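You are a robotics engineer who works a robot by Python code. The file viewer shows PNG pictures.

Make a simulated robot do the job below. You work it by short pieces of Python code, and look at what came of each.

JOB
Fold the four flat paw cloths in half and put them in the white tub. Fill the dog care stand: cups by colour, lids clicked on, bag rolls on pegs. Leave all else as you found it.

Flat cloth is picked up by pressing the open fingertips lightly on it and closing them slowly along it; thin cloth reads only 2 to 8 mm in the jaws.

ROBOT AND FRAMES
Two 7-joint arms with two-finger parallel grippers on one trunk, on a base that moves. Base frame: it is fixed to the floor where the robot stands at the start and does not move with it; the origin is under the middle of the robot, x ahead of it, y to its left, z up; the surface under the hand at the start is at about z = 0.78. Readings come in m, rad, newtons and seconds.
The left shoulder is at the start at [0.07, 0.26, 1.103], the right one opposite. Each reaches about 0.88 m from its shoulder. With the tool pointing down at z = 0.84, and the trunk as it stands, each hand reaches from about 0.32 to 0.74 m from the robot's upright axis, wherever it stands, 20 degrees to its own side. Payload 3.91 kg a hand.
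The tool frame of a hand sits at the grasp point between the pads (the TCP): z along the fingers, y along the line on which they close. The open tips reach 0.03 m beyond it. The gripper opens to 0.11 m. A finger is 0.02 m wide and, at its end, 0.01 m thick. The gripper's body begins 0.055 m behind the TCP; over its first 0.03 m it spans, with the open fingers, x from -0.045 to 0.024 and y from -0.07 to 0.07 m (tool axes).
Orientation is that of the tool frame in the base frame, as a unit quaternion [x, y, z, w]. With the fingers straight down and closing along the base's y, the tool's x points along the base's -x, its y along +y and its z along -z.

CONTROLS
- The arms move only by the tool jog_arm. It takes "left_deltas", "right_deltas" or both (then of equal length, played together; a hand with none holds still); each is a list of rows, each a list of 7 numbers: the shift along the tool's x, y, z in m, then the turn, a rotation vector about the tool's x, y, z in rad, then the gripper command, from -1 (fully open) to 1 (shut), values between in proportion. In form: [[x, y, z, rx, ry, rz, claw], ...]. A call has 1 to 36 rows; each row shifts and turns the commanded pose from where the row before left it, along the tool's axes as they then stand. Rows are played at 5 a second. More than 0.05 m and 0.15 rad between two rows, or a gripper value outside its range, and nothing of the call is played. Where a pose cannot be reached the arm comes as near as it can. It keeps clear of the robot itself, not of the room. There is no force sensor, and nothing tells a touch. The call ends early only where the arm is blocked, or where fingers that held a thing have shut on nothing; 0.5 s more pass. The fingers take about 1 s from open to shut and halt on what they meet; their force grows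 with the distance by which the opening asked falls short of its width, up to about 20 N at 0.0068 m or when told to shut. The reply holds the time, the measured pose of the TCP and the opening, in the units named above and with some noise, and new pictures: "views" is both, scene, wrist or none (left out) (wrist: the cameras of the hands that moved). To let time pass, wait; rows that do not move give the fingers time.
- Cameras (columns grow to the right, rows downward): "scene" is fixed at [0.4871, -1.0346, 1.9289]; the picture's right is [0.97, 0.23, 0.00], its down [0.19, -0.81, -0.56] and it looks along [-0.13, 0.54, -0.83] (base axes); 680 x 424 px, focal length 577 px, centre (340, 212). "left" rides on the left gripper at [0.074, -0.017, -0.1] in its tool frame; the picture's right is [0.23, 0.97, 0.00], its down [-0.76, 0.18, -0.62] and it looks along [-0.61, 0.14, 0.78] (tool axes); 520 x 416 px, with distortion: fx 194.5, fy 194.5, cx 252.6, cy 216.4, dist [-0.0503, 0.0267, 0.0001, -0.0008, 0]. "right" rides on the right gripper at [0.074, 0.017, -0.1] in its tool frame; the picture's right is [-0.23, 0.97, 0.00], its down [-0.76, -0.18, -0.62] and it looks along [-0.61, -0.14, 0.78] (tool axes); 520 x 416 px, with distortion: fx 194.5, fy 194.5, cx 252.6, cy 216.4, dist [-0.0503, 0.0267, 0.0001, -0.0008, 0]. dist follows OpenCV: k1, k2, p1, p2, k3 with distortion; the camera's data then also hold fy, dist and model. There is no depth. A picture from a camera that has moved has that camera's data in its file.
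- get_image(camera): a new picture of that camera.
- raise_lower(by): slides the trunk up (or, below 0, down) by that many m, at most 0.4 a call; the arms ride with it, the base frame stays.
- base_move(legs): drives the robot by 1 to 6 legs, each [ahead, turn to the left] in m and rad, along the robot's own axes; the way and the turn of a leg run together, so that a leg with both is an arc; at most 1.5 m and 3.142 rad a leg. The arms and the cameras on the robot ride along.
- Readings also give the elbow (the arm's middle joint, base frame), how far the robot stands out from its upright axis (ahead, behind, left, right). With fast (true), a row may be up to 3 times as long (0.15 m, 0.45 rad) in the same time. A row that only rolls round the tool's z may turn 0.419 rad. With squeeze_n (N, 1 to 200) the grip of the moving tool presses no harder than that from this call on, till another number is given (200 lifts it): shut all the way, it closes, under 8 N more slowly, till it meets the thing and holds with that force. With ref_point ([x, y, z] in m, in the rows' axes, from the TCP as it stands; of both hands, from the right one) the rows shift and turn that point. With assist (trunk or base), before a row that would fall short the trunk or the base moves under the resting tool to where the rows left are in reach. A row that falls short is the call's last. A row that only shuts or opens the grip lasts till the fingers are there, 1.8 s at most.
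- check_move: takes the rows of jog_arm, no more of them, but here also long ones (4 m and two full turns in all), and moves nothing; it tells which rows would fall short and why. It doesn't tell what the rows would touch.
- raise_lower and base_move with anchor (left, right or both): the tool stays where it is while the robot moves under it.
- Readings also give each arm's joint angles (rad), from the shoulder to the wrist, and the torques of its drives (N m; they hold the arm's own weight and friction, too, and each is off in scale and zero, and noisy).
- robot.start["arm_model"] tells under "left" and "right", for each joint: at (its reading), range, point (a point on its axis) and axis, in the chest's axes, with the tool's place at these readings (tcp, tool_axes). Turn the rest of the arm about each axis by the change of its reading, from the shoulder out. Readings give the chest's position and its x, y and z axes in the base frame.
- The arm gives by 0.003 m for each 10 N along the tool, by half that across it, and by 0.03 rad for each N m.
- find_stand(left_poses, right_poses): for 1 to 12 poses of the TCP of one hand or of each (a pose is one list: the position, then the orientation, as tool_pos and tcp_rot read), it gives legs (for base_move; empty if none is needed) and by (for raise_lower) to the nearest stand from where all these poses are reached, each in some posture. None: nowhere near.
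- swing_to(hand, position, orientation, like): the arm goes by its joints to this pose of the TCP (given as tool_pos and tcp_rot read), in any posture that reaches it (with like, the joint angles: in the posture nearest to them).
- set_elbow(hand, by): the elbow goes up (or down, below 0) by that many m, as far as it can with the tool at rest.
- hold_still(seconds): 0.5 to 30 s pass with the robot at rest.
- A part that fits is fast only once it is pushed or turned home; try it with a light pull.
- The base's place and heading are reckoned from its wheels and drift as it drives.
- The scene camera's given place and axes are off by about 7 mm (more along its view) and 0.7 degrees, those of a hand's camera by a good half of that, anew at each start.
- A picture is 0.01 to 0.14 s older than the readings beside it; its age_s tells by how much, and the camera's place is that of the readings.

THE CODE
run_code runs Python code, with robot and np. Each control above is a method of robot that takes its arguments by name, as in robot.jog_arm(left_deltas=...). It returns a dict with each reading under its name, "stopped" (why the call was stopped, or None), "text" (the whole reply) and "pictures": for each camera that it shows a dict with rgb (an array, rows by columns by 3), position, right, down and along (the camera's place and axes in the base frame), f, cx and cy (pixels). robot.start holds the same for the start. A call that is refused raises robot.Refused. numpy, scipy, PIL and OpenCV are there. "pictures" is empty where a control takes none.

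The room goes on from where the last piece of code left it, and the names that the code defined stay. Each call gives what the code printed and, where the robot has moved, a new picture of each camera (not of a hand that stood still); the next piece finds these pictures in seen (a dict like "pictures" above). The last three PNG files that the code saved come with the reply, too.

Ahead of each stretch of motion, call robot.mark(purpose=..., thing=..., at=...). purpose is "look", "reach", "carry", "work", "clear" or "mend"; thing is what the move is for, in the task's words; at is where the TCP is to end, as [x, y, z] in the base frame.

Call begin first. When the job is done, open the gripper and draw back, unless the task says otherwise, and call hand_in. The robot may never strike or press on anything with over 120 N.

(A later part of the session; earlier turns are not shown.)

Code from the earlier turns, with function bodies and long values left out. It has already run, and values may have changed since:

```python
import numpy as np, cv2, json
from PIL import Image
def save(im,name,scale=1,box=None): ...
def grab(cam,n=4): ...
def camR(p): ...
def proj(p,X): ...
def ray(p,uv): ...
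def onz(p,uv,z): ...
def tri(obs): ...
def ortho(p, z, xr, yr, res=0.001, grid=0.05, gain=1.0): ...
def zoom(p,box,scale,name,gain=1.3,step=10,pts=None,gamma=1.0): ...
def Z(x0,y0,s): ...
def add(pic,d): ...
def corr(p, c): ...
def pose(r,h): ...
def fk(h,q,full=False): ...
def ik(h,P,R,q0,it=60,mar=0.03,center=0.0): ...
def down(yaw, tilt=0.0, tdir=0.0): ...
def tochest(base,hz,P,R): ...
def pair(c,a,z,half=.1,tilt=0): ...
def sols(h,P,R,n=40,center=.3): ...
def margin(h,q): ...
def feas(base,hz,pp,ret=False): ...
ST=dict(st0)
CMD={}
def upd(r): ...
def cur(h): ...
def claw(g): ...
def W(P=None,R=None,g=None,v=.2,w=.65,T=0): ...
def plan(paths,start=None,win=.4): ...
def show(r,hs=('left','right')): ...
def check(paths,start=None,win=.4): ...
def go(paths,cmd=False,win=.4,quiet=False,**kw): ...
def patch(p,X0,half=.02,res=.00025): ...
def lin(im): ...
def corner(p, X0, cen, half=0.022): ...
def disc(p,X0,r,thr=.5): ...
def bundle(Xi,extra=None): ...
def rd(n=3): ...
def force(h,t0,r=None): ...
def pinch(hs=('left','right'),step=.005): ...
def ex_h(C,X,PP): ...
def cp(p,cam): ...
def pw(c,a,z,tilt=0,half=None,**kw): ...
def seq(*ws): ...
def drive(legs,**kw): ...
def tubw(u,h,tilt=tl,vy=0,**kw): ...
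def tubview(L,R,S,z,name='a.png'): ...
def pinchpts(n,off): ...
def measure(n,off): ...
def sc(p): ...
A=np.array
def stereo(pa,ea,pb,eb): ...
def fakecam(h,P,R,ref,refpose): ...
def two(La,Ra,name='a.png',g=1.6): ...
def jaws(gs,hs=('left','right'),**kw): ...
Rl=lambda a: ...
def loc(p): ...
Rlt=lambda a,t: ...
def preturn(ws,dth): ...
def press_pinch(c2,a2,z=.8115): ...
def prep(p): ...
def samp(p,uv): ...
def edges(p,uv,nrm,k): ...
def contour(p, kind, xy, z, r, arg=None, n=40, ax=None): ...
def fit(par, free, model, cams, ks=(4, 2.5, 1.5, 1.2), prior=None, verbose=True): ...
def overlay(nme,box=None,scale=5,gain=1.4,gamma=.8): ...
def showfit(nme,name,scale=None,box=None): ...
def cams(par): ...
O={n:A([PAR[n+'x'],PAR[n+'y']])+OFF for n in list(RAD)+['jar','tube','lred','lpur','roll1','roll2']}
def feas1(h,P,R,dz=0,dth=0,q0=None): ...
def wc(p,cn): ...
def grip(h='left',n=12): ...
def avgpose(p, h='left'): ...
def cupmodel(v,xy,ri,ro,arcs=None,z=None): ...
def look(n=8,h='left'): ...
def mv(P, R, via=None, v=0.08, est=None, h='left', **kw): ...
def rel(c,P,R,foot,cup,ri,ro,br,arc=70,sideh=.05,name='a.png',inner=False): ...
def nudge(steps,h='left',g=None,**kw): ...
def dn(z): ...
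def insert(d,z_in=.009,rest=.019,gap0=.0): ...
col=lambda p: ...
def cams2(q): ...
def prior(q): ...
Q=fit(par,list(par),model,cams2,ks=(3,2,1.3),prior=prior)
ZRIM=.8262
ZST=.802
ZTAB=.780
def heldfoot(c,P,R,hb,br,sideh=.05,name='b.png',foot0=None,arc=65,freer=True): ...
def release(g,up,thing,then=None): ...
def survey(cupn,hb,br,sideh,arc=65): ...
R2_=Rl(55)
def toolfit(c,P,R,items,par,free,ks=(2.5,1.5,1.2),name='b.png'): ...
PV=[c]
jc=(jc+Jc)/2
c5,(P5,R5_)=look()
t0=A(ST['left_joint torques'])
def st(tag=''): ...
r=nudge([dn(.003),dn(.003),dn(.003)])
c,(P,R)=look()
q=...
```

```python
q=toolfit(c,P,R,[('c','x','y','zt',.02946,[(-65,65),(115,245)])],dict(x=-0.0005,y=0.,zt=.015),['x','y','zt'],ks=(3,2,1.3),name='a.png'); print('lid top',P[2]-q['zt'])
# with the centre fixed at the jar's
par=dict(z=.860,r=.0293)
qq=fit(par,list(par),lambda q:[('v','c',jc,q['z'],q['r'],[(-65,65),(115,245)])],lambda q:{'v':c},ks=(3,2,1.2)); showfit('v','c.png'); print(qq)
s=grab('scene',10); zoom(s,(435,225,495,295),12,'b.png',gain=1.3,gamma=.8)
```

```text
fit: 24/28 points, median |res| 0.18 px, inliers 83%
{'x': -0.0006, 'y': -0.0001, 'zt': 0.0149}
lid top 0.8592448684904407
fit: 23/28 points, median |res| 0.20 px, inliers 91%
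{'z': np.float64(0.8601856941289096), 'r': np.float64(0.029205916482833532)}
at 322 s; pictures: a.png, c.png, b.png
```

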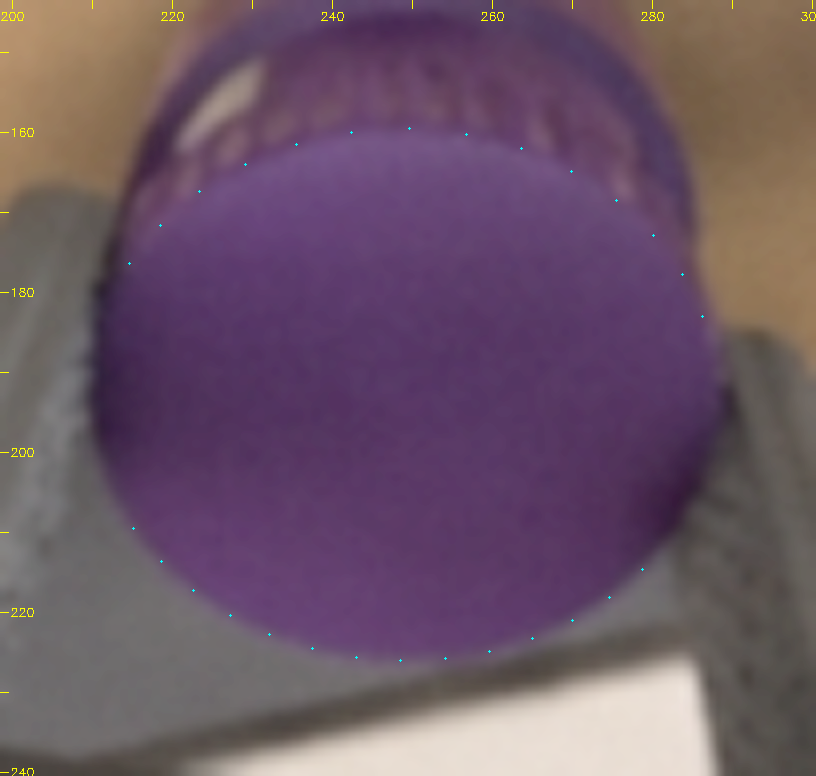

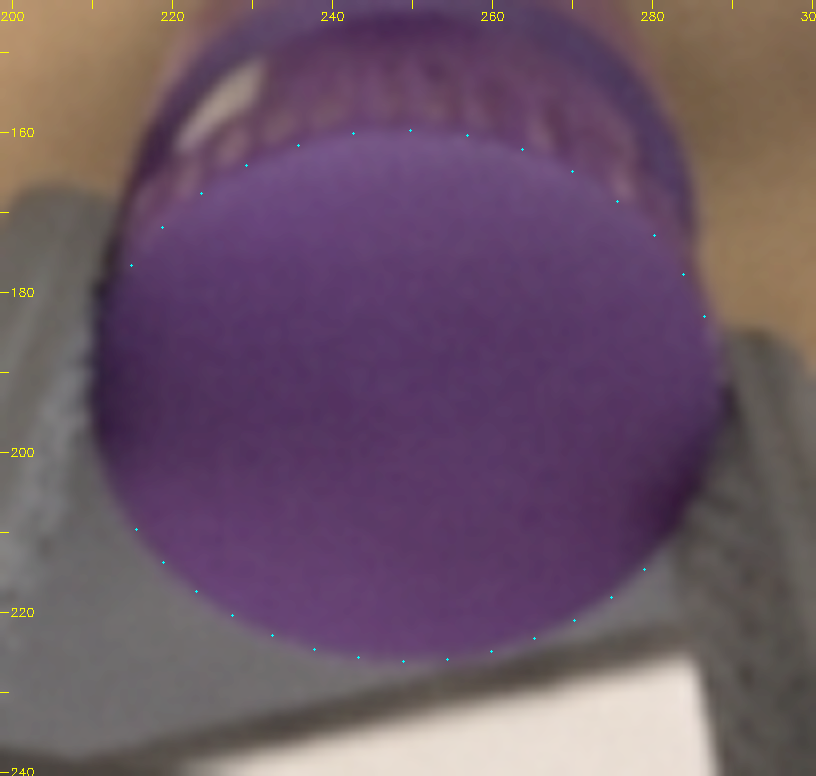

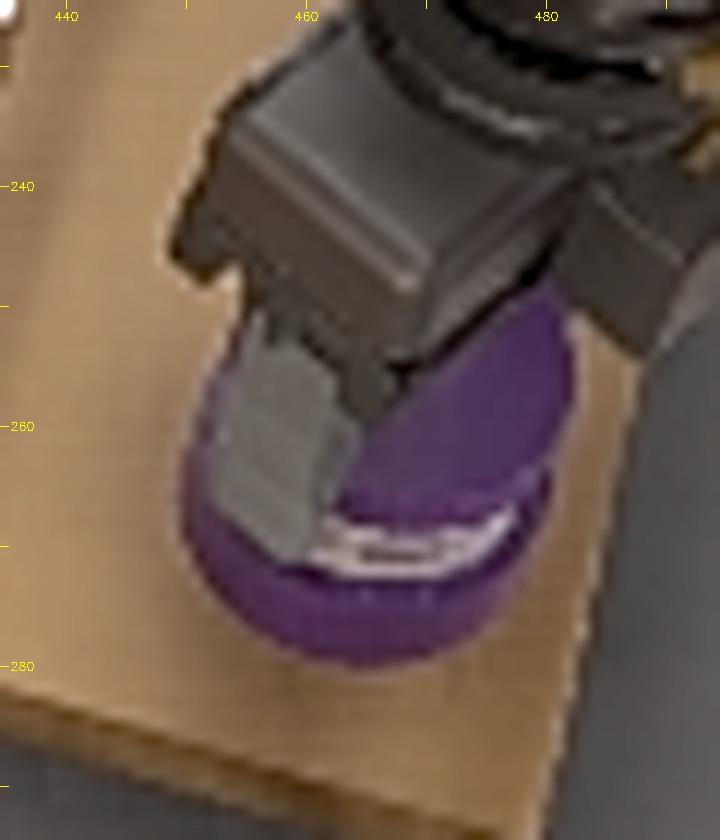

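```python
c_before=c; Pb=P
r=nudge([-dn(.006),-dn(.006),-dn(.004),-dn(.003)]); st()
c,(P,R)=look(); print(P)
zoom(c_before,(200,120,300,200),8,'a.png',gain=1.4,gamma=.8); zoom(c,(200,120,300,200),8,'b.png',gain=1.4,gamma=.8)
s=grab('scene',10); zoom(s,(435,225,495,295),12,'c.png',gain=1.3,gamma=.8)
```

```text
t 323.0 stopped: None base [-0.0645, -0.5005, -0.318] chest 1.2269
  left [ 0.6099 -0.392   0.8794] gap 0.0577 err mm [ 0.7 -0.4 -1. ] deg 0.4 q [1.611, 0.545, -2.054, 1.23, -1.131, 0.202, 1.997] tq [16.36, 0.89, 8.03, -1.22, -0.04, 0.0, -0.15]
 z 0.8794 cmd 0.8804 lag -1.0 F [ 1.  -1.1 -2.1]
[ 0.60932409 -0.39212718  0.8793632 ]
at 323 s; pictures: scene, left, a.png, b.png, c.png
```

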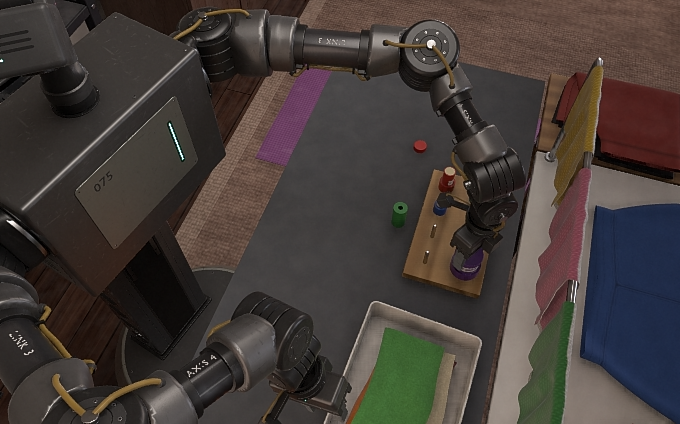

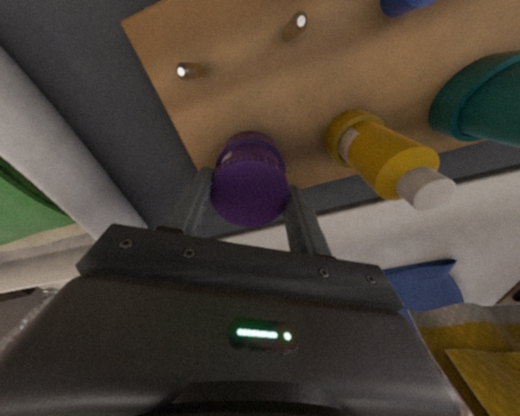

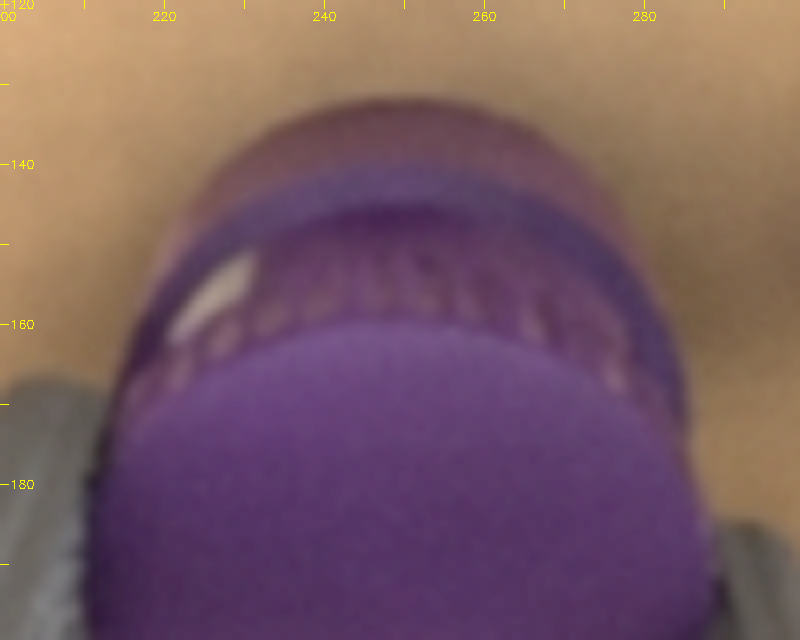

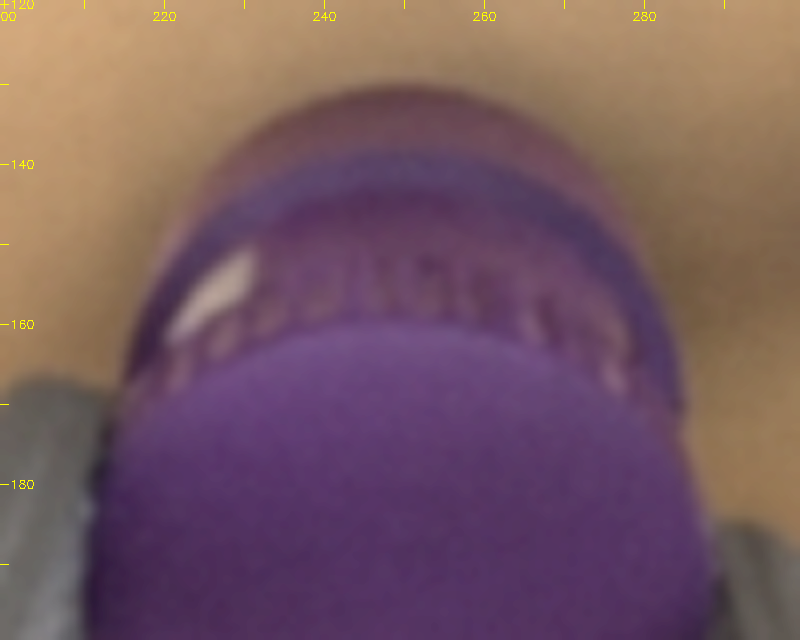

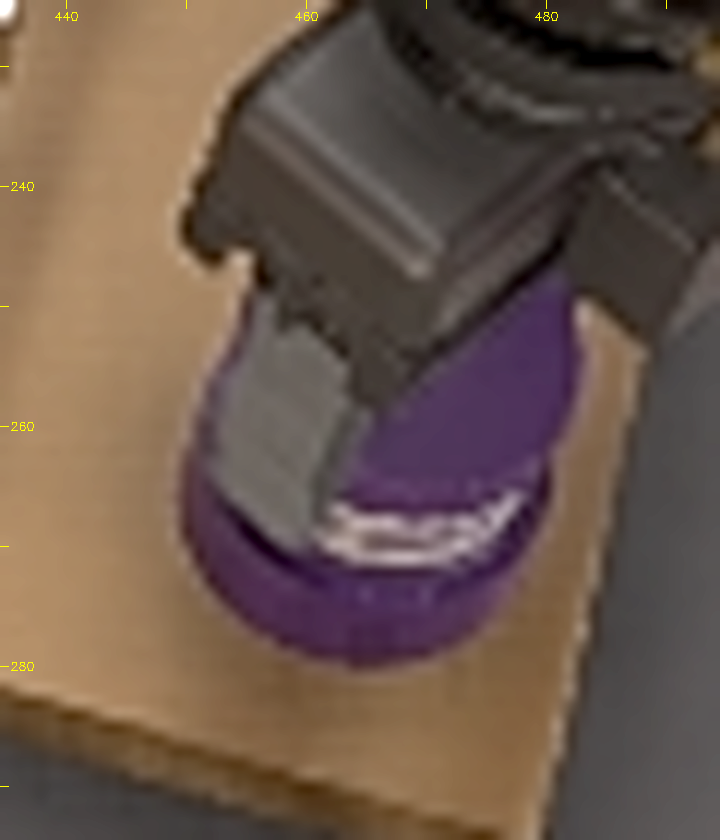

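```python
Pc=CMD['left'][0].copy()
r=go({'left':[W(np.r_[Pc[:2],.8738],v=.02),W(np.r_[Pc[:2],.8738],g=.068,T=.4),W(np.r_[Pc[:2],.898],v=.08),W(np.r_[Pc[:2],.898],g=.028,T=.6),W(np.r_[Pc[:2],.892],v=.03)]},cmd=True,win=.2)
t0=A(ST['left_joint torques']); st()
c,(P,R)=look(); par=dict(z=.860,r=.0293)
qq=fit(par,list(par),lambda q:[('v','c',jc,q['z'],q['r'],[(-65,65),(135,225)])],lambda q:{'v':c},ks=(3,2,1.2)); showfit('v','c.png'); print(qq,P); c_a=c;P_a=P
```

```text
t 326.2 stopped: None base [-0.0645, -0.5005, -0.318] chest 1.2264
  left [ 0.6086 -0.391   0.8919] gap 0.0276 err mm [-0.6  0.6 -0.1] deg 0.2 q [1.646, 0.559, -2.065, 1.269, -1.133, 0.208, 2.018] tq [15.72, -0.46, 7.66, -1.46, 0.16, -0.06, -0.28]
 z 0.8919 cmd 0.8920 lag -0.1 F [-0. -0. -0.]
fit: 24/24 points, median |res| 0.28 px, inliers 83%
{'z': np.float64(0.8593388601080171), 'r': np.float64(0.029402474520869002)} [ 0.60816665 -0.39105078  0.89196262]
at 326 s; pictures: scene, left, c.png
```

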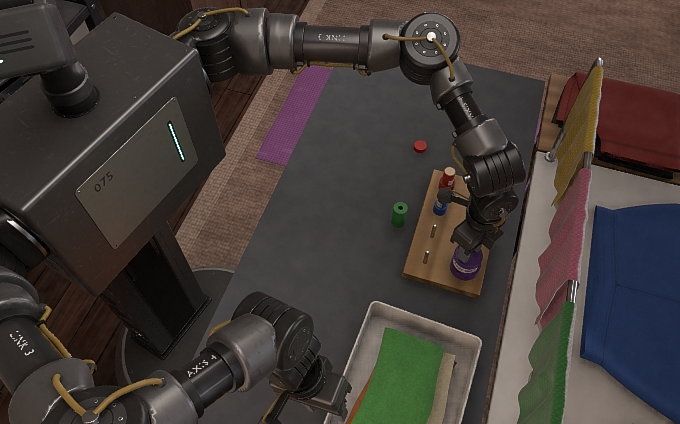

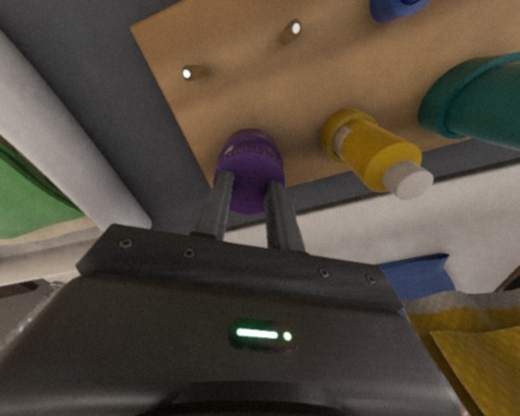

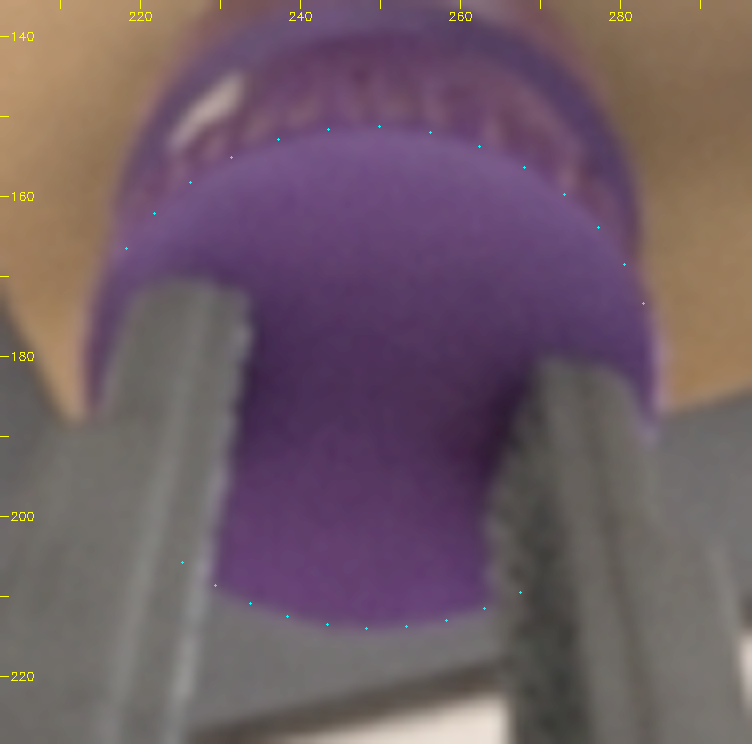

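```python
r=nudge([dn(.003),dn(.004),dn(.004)]); st()
for i in range(2):
    if r['stopped'] or force('left',t0)[2]>40: break
    r=nudge([dn(.004),dn(.004),dn(.003)]); st()
print(r['stopped'])
c,(P,R)=look(); par=dict(z=.860,r=.0293)
qq=fit(par,list(par),lambda q:[('v','c',jc,q['z'],q['r'],[(-65,65),(150,210)])],lambda q:{'v':c},ks=(3,2,1.2)); showfit('v','c.png'); print(qq,P)
```

```text
t 327.1 stopped: None base [-0.0646, -0.5005, -0.316] chest 1.2267
  left [ 0.6086 -0.3916  0.891 ] gap 0.0276 err mm [-0.6 -0.  10. ] deg 0.4 q [1.637, 0.552, -2.063, 1.251, -1.131, 0.208, 2.011] tq [8.64, -2.3, 4.07, 0.1, 1.31, 0.63, -0.26]
 z 0.8910 cmd 0.8810 lag 10.0 F [-1.3  3.4 15.1]
t 327.9 stopped: None base [-0.0646, -0.5005, -0.316] chest 1.2267
  left [ 0.6085 -0.3918  0.8908] gap 0.0276 err mm [-0.7 -0.2 20.8] deg 0.5 q [1.63, 0.548, -2.061, 1.237, -1.129, 0.208, 2.004] tq [1.0, -4.27, 0.93, 1.95, 2.57, 1.15, -0.17]
 z 0.8908 cmd 0.8700 lag 20.8 F [-3.2  7.2 31.4]
t 329.0 stopped: stopped in row 3 (left hand): the arm was blocked; the commanded pose is now the measured one base [-0.0645, -0.5006, -0.318] chest 1.2255
  left [ 0.6113 -0.3916  0.8912] gap 0.0279 err mm [ 2.1 -0.  32.2] deg 0.2 q [1.634, 0.55, -2.051, 1.236, -1.145, 0.215, 1.995] tq [14.3, -0.71, 6.91, -1.88, 1.07, -0.92, -0.28]
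 z 0.8912 cmd 0.8590 lag 32.2 F [-5.  -0.4  6.1]
stopped in row 3 (left hand): the arm was blocked; the commanded pose is now the measured one
fit: 18/20 points, median |res| 0.14 px, inliers 83%
{'z': np.float64(0.8634791077089466), 'r': np.float64(0.02841876823829156)} [ 0.61082212 -0.39176717  0.89133733]
at 329 s; pictures: scene, c.png
```

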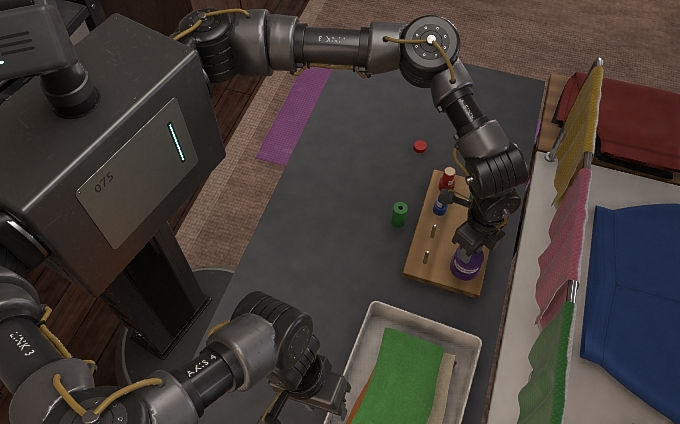

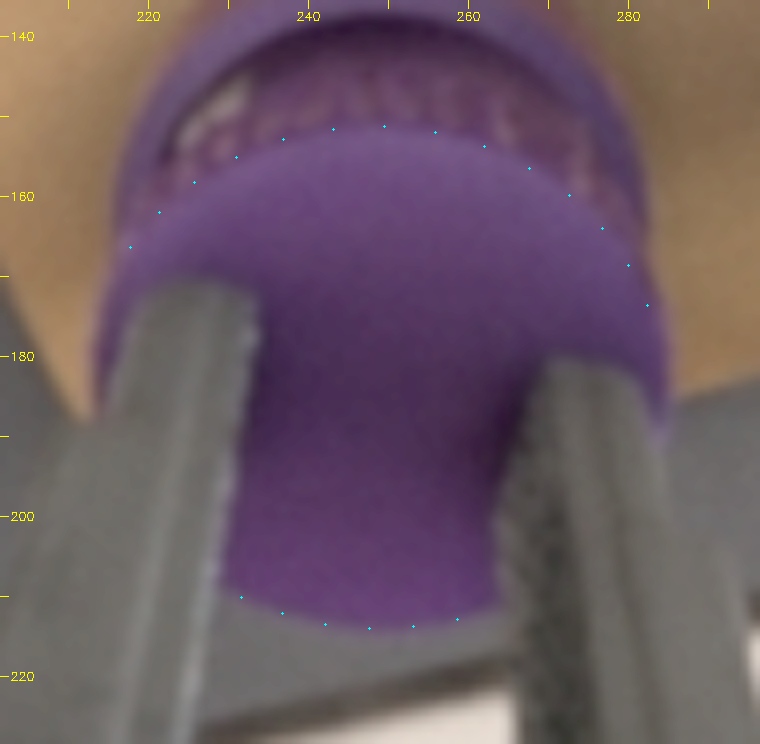

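```python
CMD['left']=(P,R2_)
robot.mark(purpose='clear',thing='purple lid',at=[float(P[0]),float(P[1]),.925])
r=go({'left':[W(P+[-.001,0,.008],R2_,v=.04),W(P+[-.002,0,.034],v=.12)]},win=.2)
c,(P,R)=look(); PV.append(c); zoom(c,(190,100,310,230),7,'a.png',gain=1.3,gamma=.8)
par=dict(cx=.6094,cy=-.392,x=jc[0],y=jc[1],z=.860)
qq=fit(par,list(par),lambda q:[('v','c',A([q['x'],q['y']]),q['z'],.0294,[(-75,75),(150,210)]),('v','c',A([q['cx'],q['cy']]),ZST,Q['cpurro'],[(-60,60)]),('v','c',A([q['cx'],q['cy']]),ZRIM,Q['cpurro'],[(-80,80)])],lambda q:{'v':c},ks=(3,2,1.2)); showfit('v','c.png'); print(qq)
L=O['lred']
robot.mark(purpose='reach',thing='red lid',at=[float(L[0]),float(L[1]),.8128])
r=go({'left':[W(A([.56,-.385,.935]),R2_,v=.2),W(A([.49,-.29,.935]),g=.052,v=.25),W(A([.465,-.10,.92]),v=.25),W(np.r_[L,.88],v=.2),W(np.r_[L,.848],v=.12)]})
c,(P,R)=look()
par=dict(x=L[0],y=L[1],zt=.794,r=.016)
q=fit(par,list(par),lambda q:[('v','c',A([q['x'],q['y']]),q['zt'],q['r'],None),('v','c',A([q['x'],q['y']]),ZTAB,q['r'],[(-60,60)])],lambda q:{'v':c},ks=(3,2,1.3)); showfit('v','b.png'); print(q); LQ=q
```

```text
t 330.2 stopped: None base [-0.0645, -0.5005, -0.318] chest 1.2264
  left [ 0.6109 -0.3906  0.9207] gap 0.0276 err mm [ 2.1  1.2 -4.6] deg 0.4 q [1.686, 0.574, -2.026, 1.288, -1.197, 0.213, 2.012] tq [16.18, 0.09, 8.27, -1.4, -0.07, 0.06, -0.16]
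fit: 52/52 points, median |res| 0.18 px, inliers 87%
{'cx': np.float64(0.609260087135774), 'cy': np.float64(-0.3918646981858089), 'x': np.float64(0.6113733404140577), 'y': np.float64(-0.3920297096835259), 'z': np.float64(0.8599146554622246)}
t 334.0 stopped: None base [-0.0645, -0.5005, -0.316] chest 1.2264
  left [ 0.46   -0.0627  0.8476] gap 0.0521 err mm [-0.7  0.2 -0.4] deg 0.4 q [1.632, 1.405, -2.145, 1.662, -1.051, -0.016, 1.522] tq [6.47, -0.84, 7.93, -0.31, 0.13, 0.1, -0.23]
fit: 51/53 points, median |res| 0.12 px, inliers 92%
{'x': np.float64(0.46087179908487136), 'y': np.float64(-0.06296194461450474), 'zt': np.float64(0.7933770628556903), 'r': np.float64(0.01600863225825433)}
at 334 s; pictures: scene, left, a.png, c.png, b.png
```

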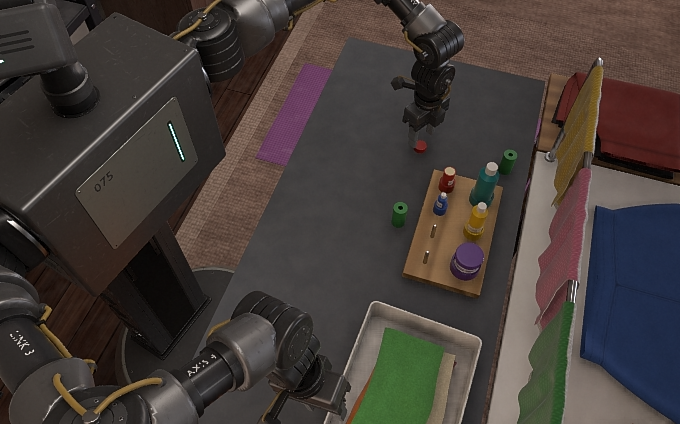

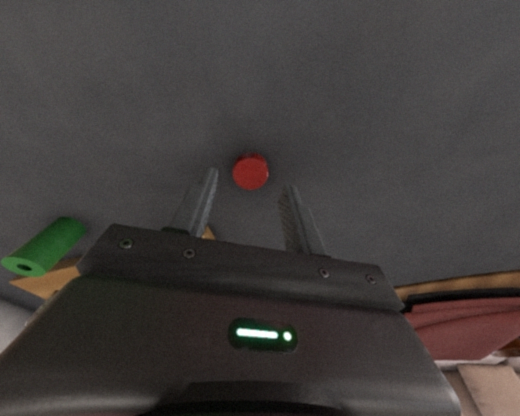

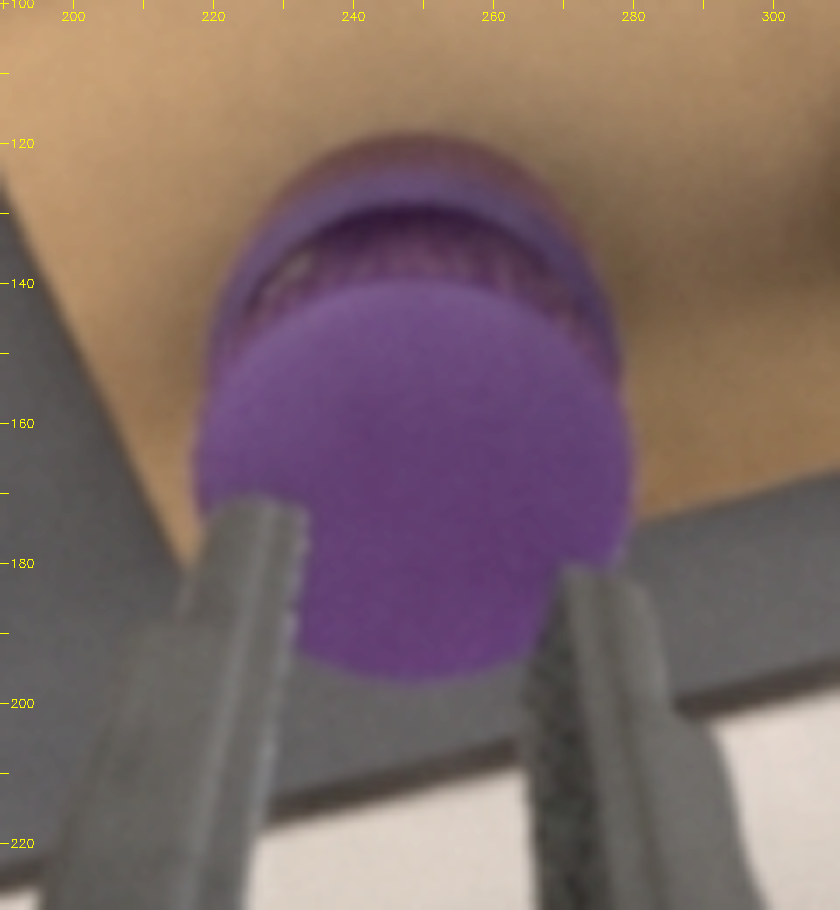

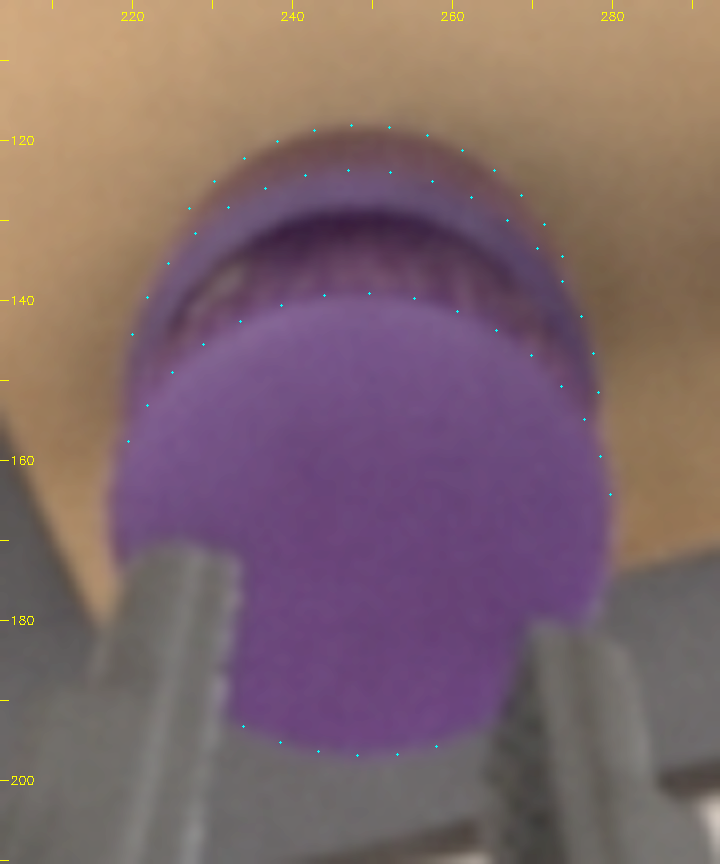

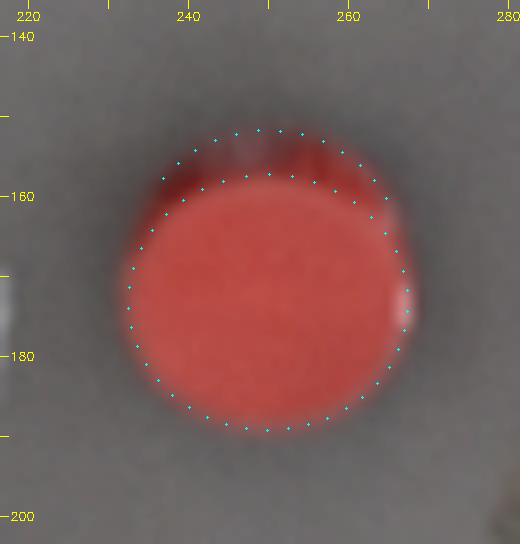

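```python
O['lred']=L=A([LQ['x'],LQ['y']])
r=mv(np.r_[L,.8125],R2_,via=[W(np.r_[L,.825],R2_,v=.08)],v=.04,est=(P,R))
if not r['stopped']:
    r=grip(n=200)
    c,(P,R)=look(); print(P,R.apply([0,0,1])); hl=P[2]-ZTAB
    q=toolfit(c,P,R,[('c','x','y','zt',.016,[(-65,65),(115,245)]),('c','x','y',hl,.016,[(-55,55)])],dict(x=0.,y=0.,zt=P[2]-.7934),['x','y','zt'],ks=(4,2.5,1.3),name='a.png')
```

```text
t 335.3 stopped: None base [-0.0645, -0.5005, -0.318] chest 1.2264
  left [ 0.4613 -0.0632  0.8125] gap 0.0521 err mm [ 0.4 -0.2  0. ] deg 0.3 q [1.524, 1.354, -2.164, 1.6, -0.923, -0.002, 1.524] tq [6.94, 1.14, 7.4, -0.39, 0.06, -0.08, -0.15]
t 336.2 stopped: None base [-0.0645, -0.5005, -0.316] chest 1.2264
  left [ 0.4612 -0.0634  0.8129] gap 0.031 err mm [ 0.3 -0.4  0.4] deg 0.2 q [1.525, 1.354, -2.164, 1.604, -0.927, -0.009, 1.522] tq [6.95, 1.35, 7.35, -0.25, -0.01, 0.27, -0.22]
[ 0.4607333  -0.06356605  0.81286843] [ 0.00313917  0.00128282 -0.99999425]
fit: 38/40 points, median |res| 0.15 px, inliers 89%
{'x': -0.0002, 'y': -0.0002, 'zt': 0.0198}
at 336 s; pictures: scene, left, a.png
```

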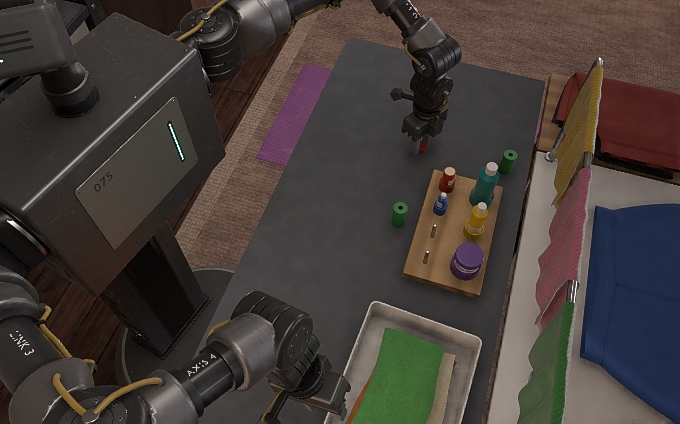

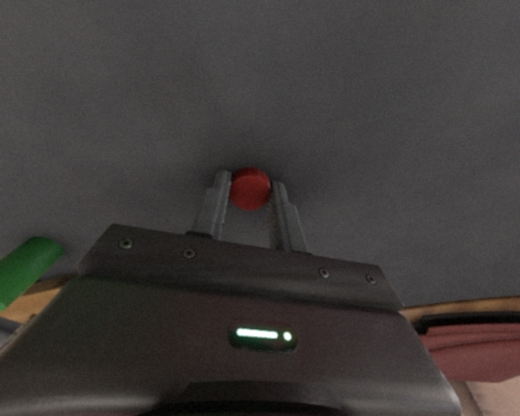

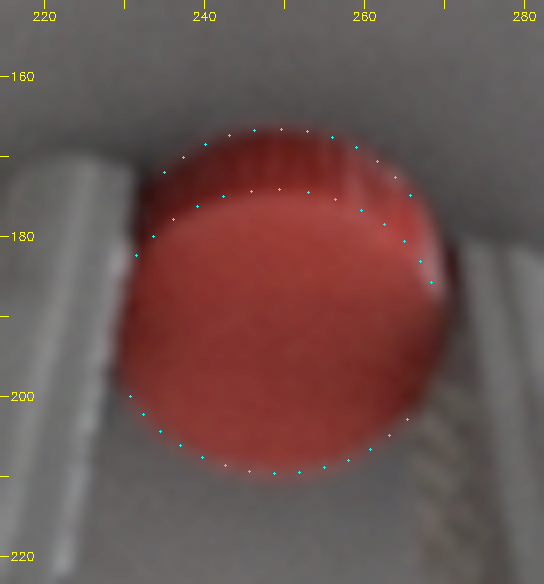

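```python
Tc=A([0.5415,-0.1855]); lidq=q
robot.mark(purpose='carry',thing='red lid',at=[float(Tc[0]),float(Tc[1]),.897])
r=go({'left':[W(np.r_[L,.86],R2_,v=.15),W(A([.485,-.10,.93]),v=.2),W(np.r_[Tc,.935],v=.18),W(np.r_[Tc,.927],v=.05)]})
c,(P,R)=look(); zoom(c,(205,115,295,215),9,'b.png',gain=1.2,gamma=.8); print(P)
q=toolfit(c,P,R,[('c','x','y',.0196,.016,[(-65,65),(115,245)]),('c','x','y',hl,.016,[(-55,55)])],dict(x=0.,y=0.),['x','y'],ks=(2.5,1.3),name='a.png')
foot=A([q['x'],q['y'],hl])
ZT=ZST+(Q['ztube']-ZTAB); print(ZT)
par=dict(x=Tc[0],y=Tc[1],cx=O['cred'][0],cy=O['cred'][1])
qq=fit(par,list(par),lambda q:[('v','c',A([q['x'],q['y']]),ZT,Q['tubec'],[(-80,80)]),('v','c',A([q['cx'],q['cy']]),ZST,Q['credro'],[(-70,70)]),('v','c',A([q['cx'],q['cy']]),ZRIM,Q['credro'],[(-90,90)])],lambda q:{'v':c},ks=(3,2,1.2)); showfit('v','c.png'); print(qq)
```

```text
t 338.6 stopped: None base [-0.0645, -0.5005, -0.316] chest 1.2257
  left [ 0.5419 -0.1844  0.9262] gap 0.031 err mm [ 0.4  1.1 -0.8] deg 0.5 q [1.777, 1.107, -2.07, 1.613, -1.237, 0.103, 1.787] tq [10.61, -2.39, 8.92, -0.61, 0.16, -0.15, -0.27]
[ 0.54140982 -0.18450672  0.92612226]
fit: 37/40 points, median |res| 0.30 px, inliers 86%
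{'x': -0.0003, 'y': -0.0002}
0.8641677698193614
fit: 51/52 points, median |res| 0.14 px, inliers 98%
{'x': np.float64(0.5407674845425838), 'y': np.float64(-0.1852109401289555), 'cx': np.float64(0.5414076835157153), 'cy': np.float64(-0.1856796291424668)}
at 339 s; pictures: scene, left, b.png, a.png, c.png
```

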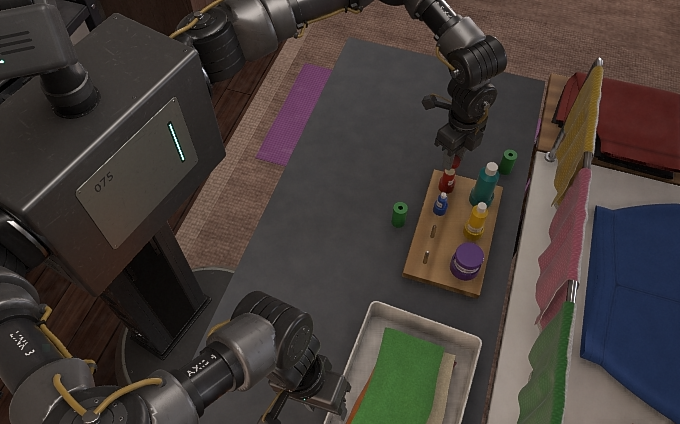

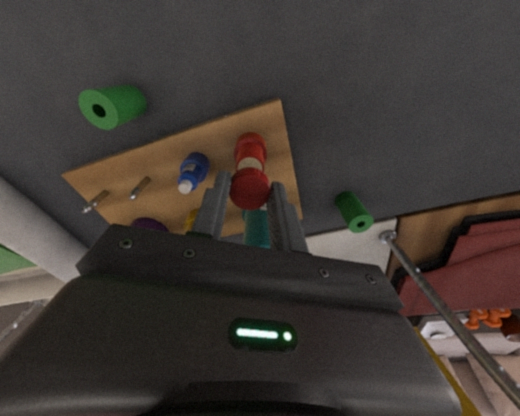

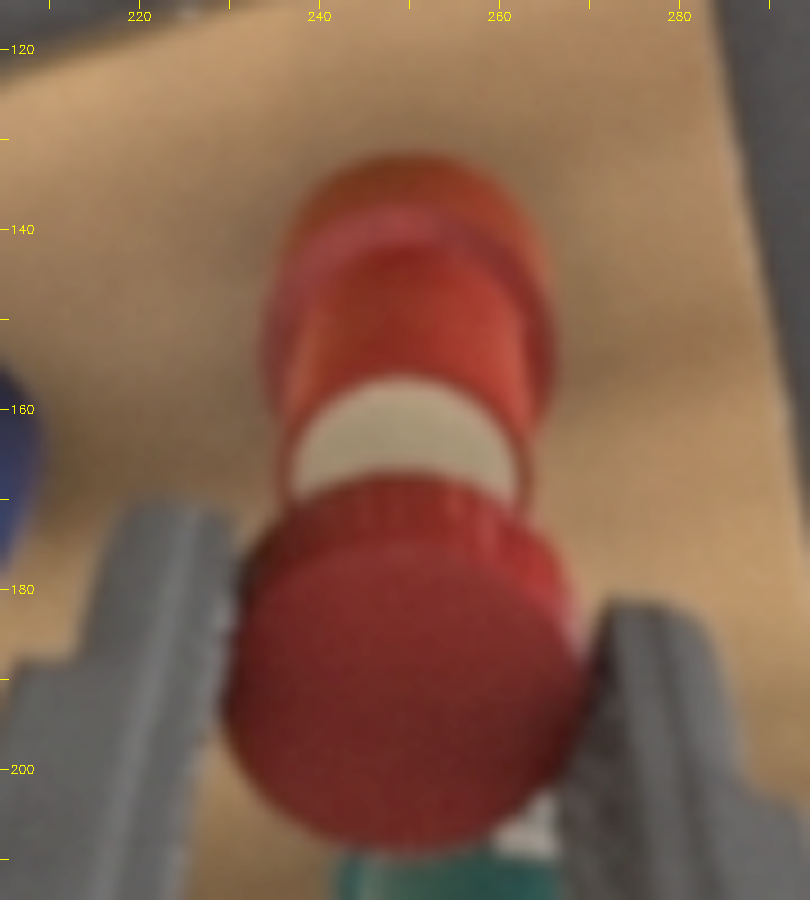

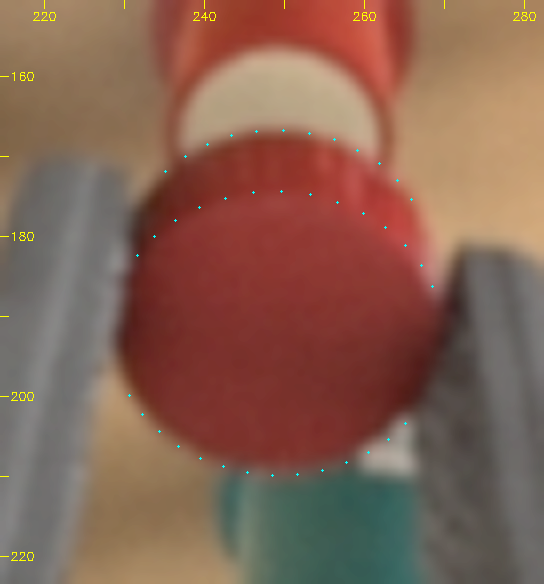

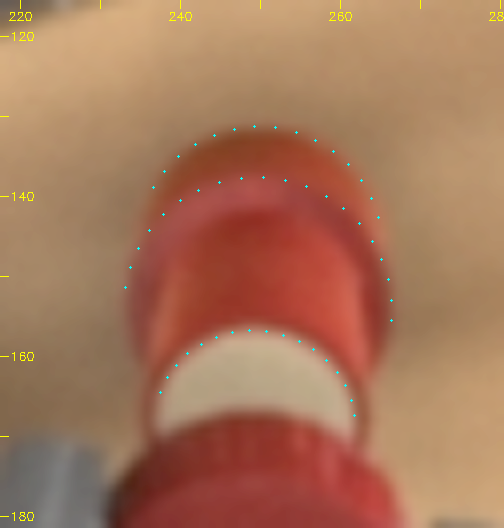

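```python
PV.append(c); tc=A([.5411,-.1854]); cupr=A([qq['cx'],qq['cy']])
tgt=np.r_[tc,ZT+.003]-R2_.apply(foot)
r=mv(tgt,R2_,v=.05,est=(P,R))
c5,(P5,R5_)=look(); PV.append(c5)
d=rel(c5,P5,R5_,foot,cupr,Q['credri'],Q['credro'],.016); d=d+(tc-cupr); print('vs tube',d*1000,(tc-(P5+R5_.apply(foot))[:2])*1000)
```

```text
t 340.0 stopped: None base [-0.0645, -0.5005, -0.318] chest 1.2257
  left [ 0.5419 -0.1846  0.8998] gap 0.031 err mm [ 1.   0.4 -0.2] deg 0.2 q [1.71, 1.091, -2.073, 1.592, -1.182, 0.077, 1.773] tq [11.38, -1.52, 8.36, -0.63, 0.04, -0.08, -0.19]
fit: 54/60 points, median |res| 0.19 px, inliers 87%
cup 0.5416 -0.1856 foot [ 0.5416 -0.185   0.867 ] to go mm [-0.06 -0.63] tilt [-6.0e-04  1.7e-03 -1.0e+00]
vs tube [-0.36921705 -0.35313292] [-0.54462409 -0.41961385]
at 340 s; pictures: scene, left, a.png
```

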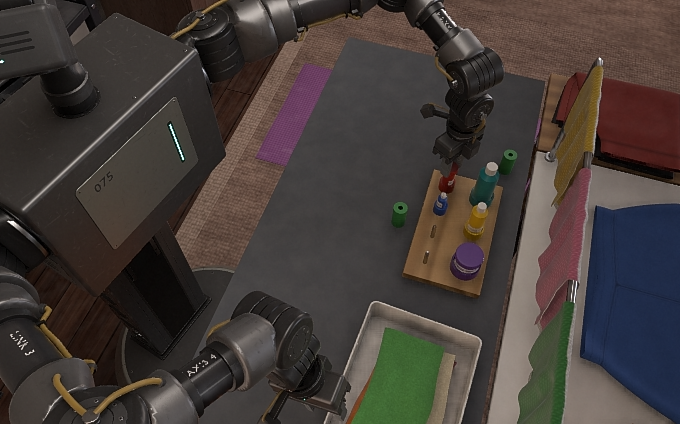

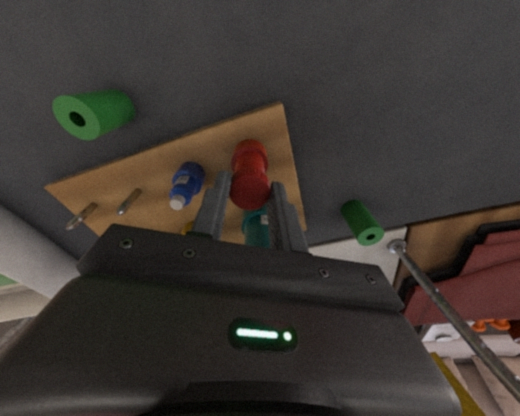

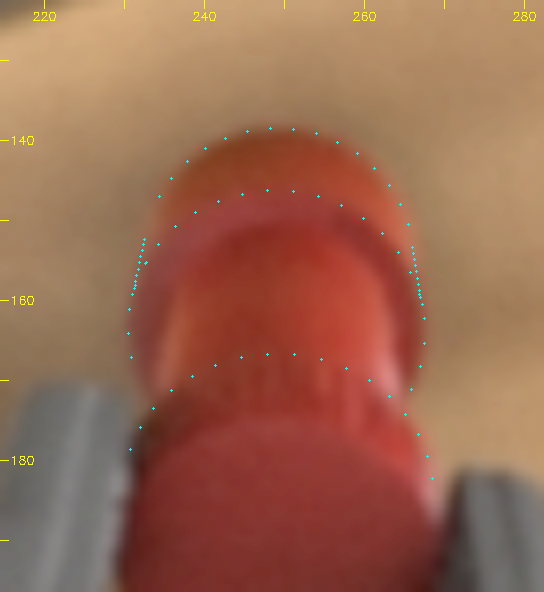

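```python
robot.mark(purpose='work',thing='red lid',at=[float(tc[0]),float(tc[1]),.886])
CMD['left']=(P5,R2_); t0=A(ST['left_joint torques'])
r=nudge([np.r_[d,0],dn(.003),dn(.003),dn(.002)]); st()
if cur('left')[0][2]-CMD['left'][0][2]<.0015 and not r['stopped']:
    r=nudge([dn(.003),dn(.003),dn(.002)]); st()
    if not r['stopped']: r=nudge([dn(.003),dn(.002)]); st()
c,(P,R)=look(); zoom(c,(205,125,295,220),9,'b.png',gain=1.2,gamma=.8); print(P)
q=toolfit(c,P,R,[('c',foot[0],'y','zt',.016,[(-65,65),(115,245)])],dict(y=0.,zt=.019),['y','zt'],ks=(3,2,1.3),name='a.png'); print('lid top',P[2]-q['zt'])
```

```text
t 341.2 stopped: None base [-0.0645, -0.5005, -0.318] chest 1.2257
  left [ 0.5408 -0.1848  0.8923] gap 0.031 err mm [-0.3  0.2  0.4] deg 0.2 q [1.691, 1.089, -2.072, 1.588, -1.166, 0.068, 1.773] tq [10.82, -1.42, 8.68, -0.41, 0.13, -0.1, -0.23]
 z 0.8923 cmd 0.8919 lag 0.4 F [-0.2  0.3  1. ]
t 342.0 stopped: None base [-0.0645, -0.5005, -0.316] chest 1.2258
  left [ 0.5411 -0.1853  0.8871] gap 0.031 err mm [-0.  -0.3  3.2] deg 0.3 q [1.676, 1.084, -2.072, 1.58, -1.152, 0.065, 1.772] tq [9.36, -2.01, 7.44, -0.36, 0.32, 0.04, -0.24]
 z 0.8871 cmd 0.8839 lag 3.2 F [-0.7  1.1  5.6]
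t 342.6 stopped: None base [-0.0645, -0.5005, -0.316] chest 1.2259
  left [ 0.541  -0.1859  0.8869] gap 0.031 err mm [-0.1 -0.9  8. ] deg 0.4 q [1.672, 1.082, -2.07, 1.576, -1.148, 0.063, 1.77] tq [6.4, -1.27, 4.69, 0.09, 0.64, 0.33, -0.24]
 z 0.8869 cmd 0.8789 lag 8.0 F [-0.5  1.5 13.7]
[ 0.54053159 -0.18598032  0.88691294]
fit: 23/28 points, median |res| 0.18 px, inliers 83%
{'y': 0.0002, 'zt': 0.0198}
lid top 0.8671153806881692
at 343 s; pictures: scene, left, b.png, a.png
```

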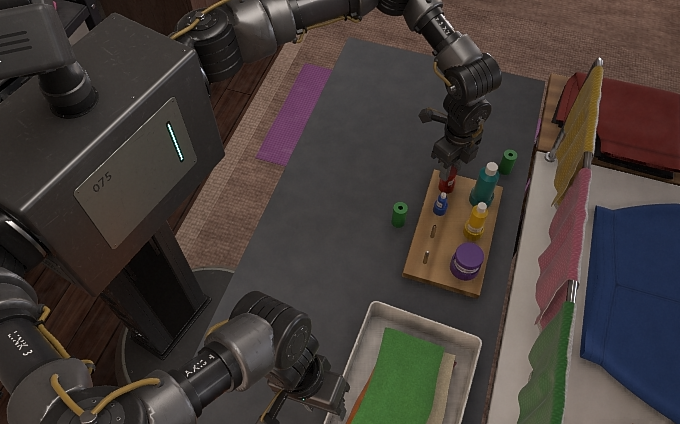

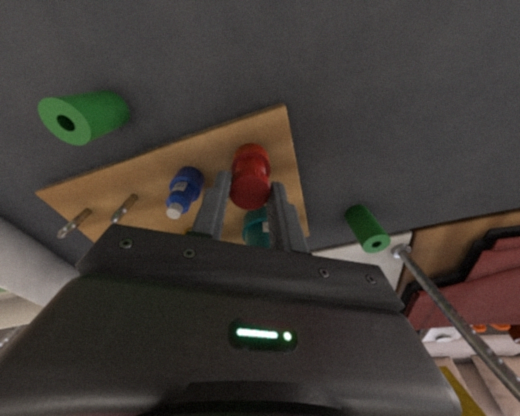

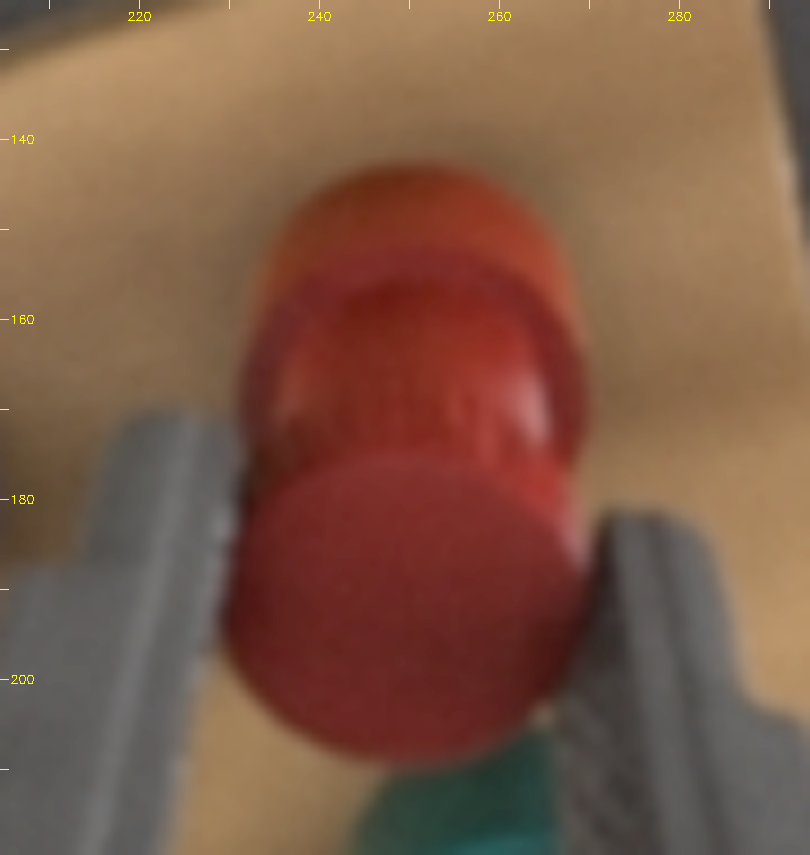

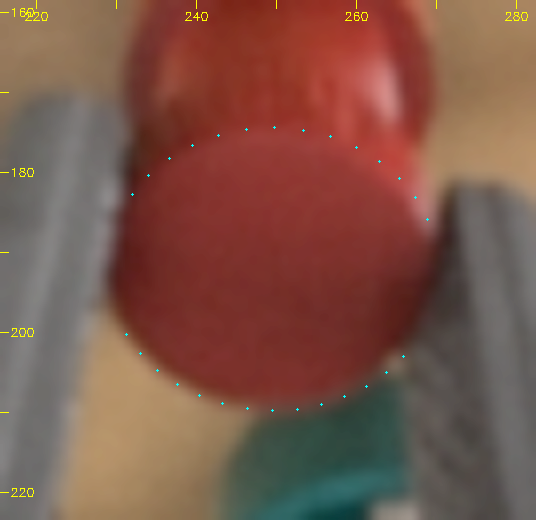

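```python
r=nudge([dn(.002),dn(.002)]); st()
c_before,(Pb,Rb)=look(); s0=grab('scene',12)
lag=Pb[2]-CMD['left'][0][2]
r=nudge([-dn(lag/2),-dn(lag/2),-dn(.004),-dn(.004)]); st()
c,(P,R)=look(); print(Pb,P); s=grab('scene',12)
zoom(c_before,(215,130,285,215),8,'a.png',gain=1.4,gamma=.8); zoom(c,(215,130,285,215),8,'b.png',gain=1.4,gamma=.8)
Image.fromarray(np.hstack([np.array(Image.open('a.png')),np.array(Image.open('b.png'))])).save('a.png')
zoom(s0,(432,155,467,200),14,'b.png',gain=1.4,gamma=.8); zoom(s,(432,155,467,200),14,'c.png',gain=1.4,gamma=.8)
Image.fromarray(np.hstack([np.array(Image.open('b.png')),np.array(Image.open('c.png'))])).save('b.png')
```

```text
t 343.1 stopped: None base [-0.0645, -0.5005, -0.316] chest 1.2259
  left [ 0.541  -0.1866  0.8867] gap 0.031 err mm [-0.1 -1.6 11.8] deg 0.5 q [1.669, 1.082, -2.068, 1.576, -1.147, 0.061, 1.772] tq [4.73, -2.29, 3.31, 0.3, 0.85, 0.45, -0.25]
 z 0.8867 cmd 0.8749 lag 11.8 F [-1.2  2.7 19.1]
t 344.3 stopped: None base [-0.0645, -0.5005, -0.318] chest 1.226
  left [ 0.5408 -0.1849  0.8956] gap 0.031 err mm [-0.3  0.1  0.8] deg 0.2 q [1.714, 1.087, -2.098, 1.593, -1.161, 0.079, 1.778] tq [11.17, -1.35, 8.81, -1.02, -0.06, 0.09, -0.24]
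 z 0.8956 cmd 0.8948 lag 0.8 F [ 0.3 -0.  -0.4]
[ 0.54055643 -0.18687734  0.88677059] [ 0.54030735 -0.18500573  0.89574126]
at 344 s; pictures: scene, left, a.png, c.png, b.png
```

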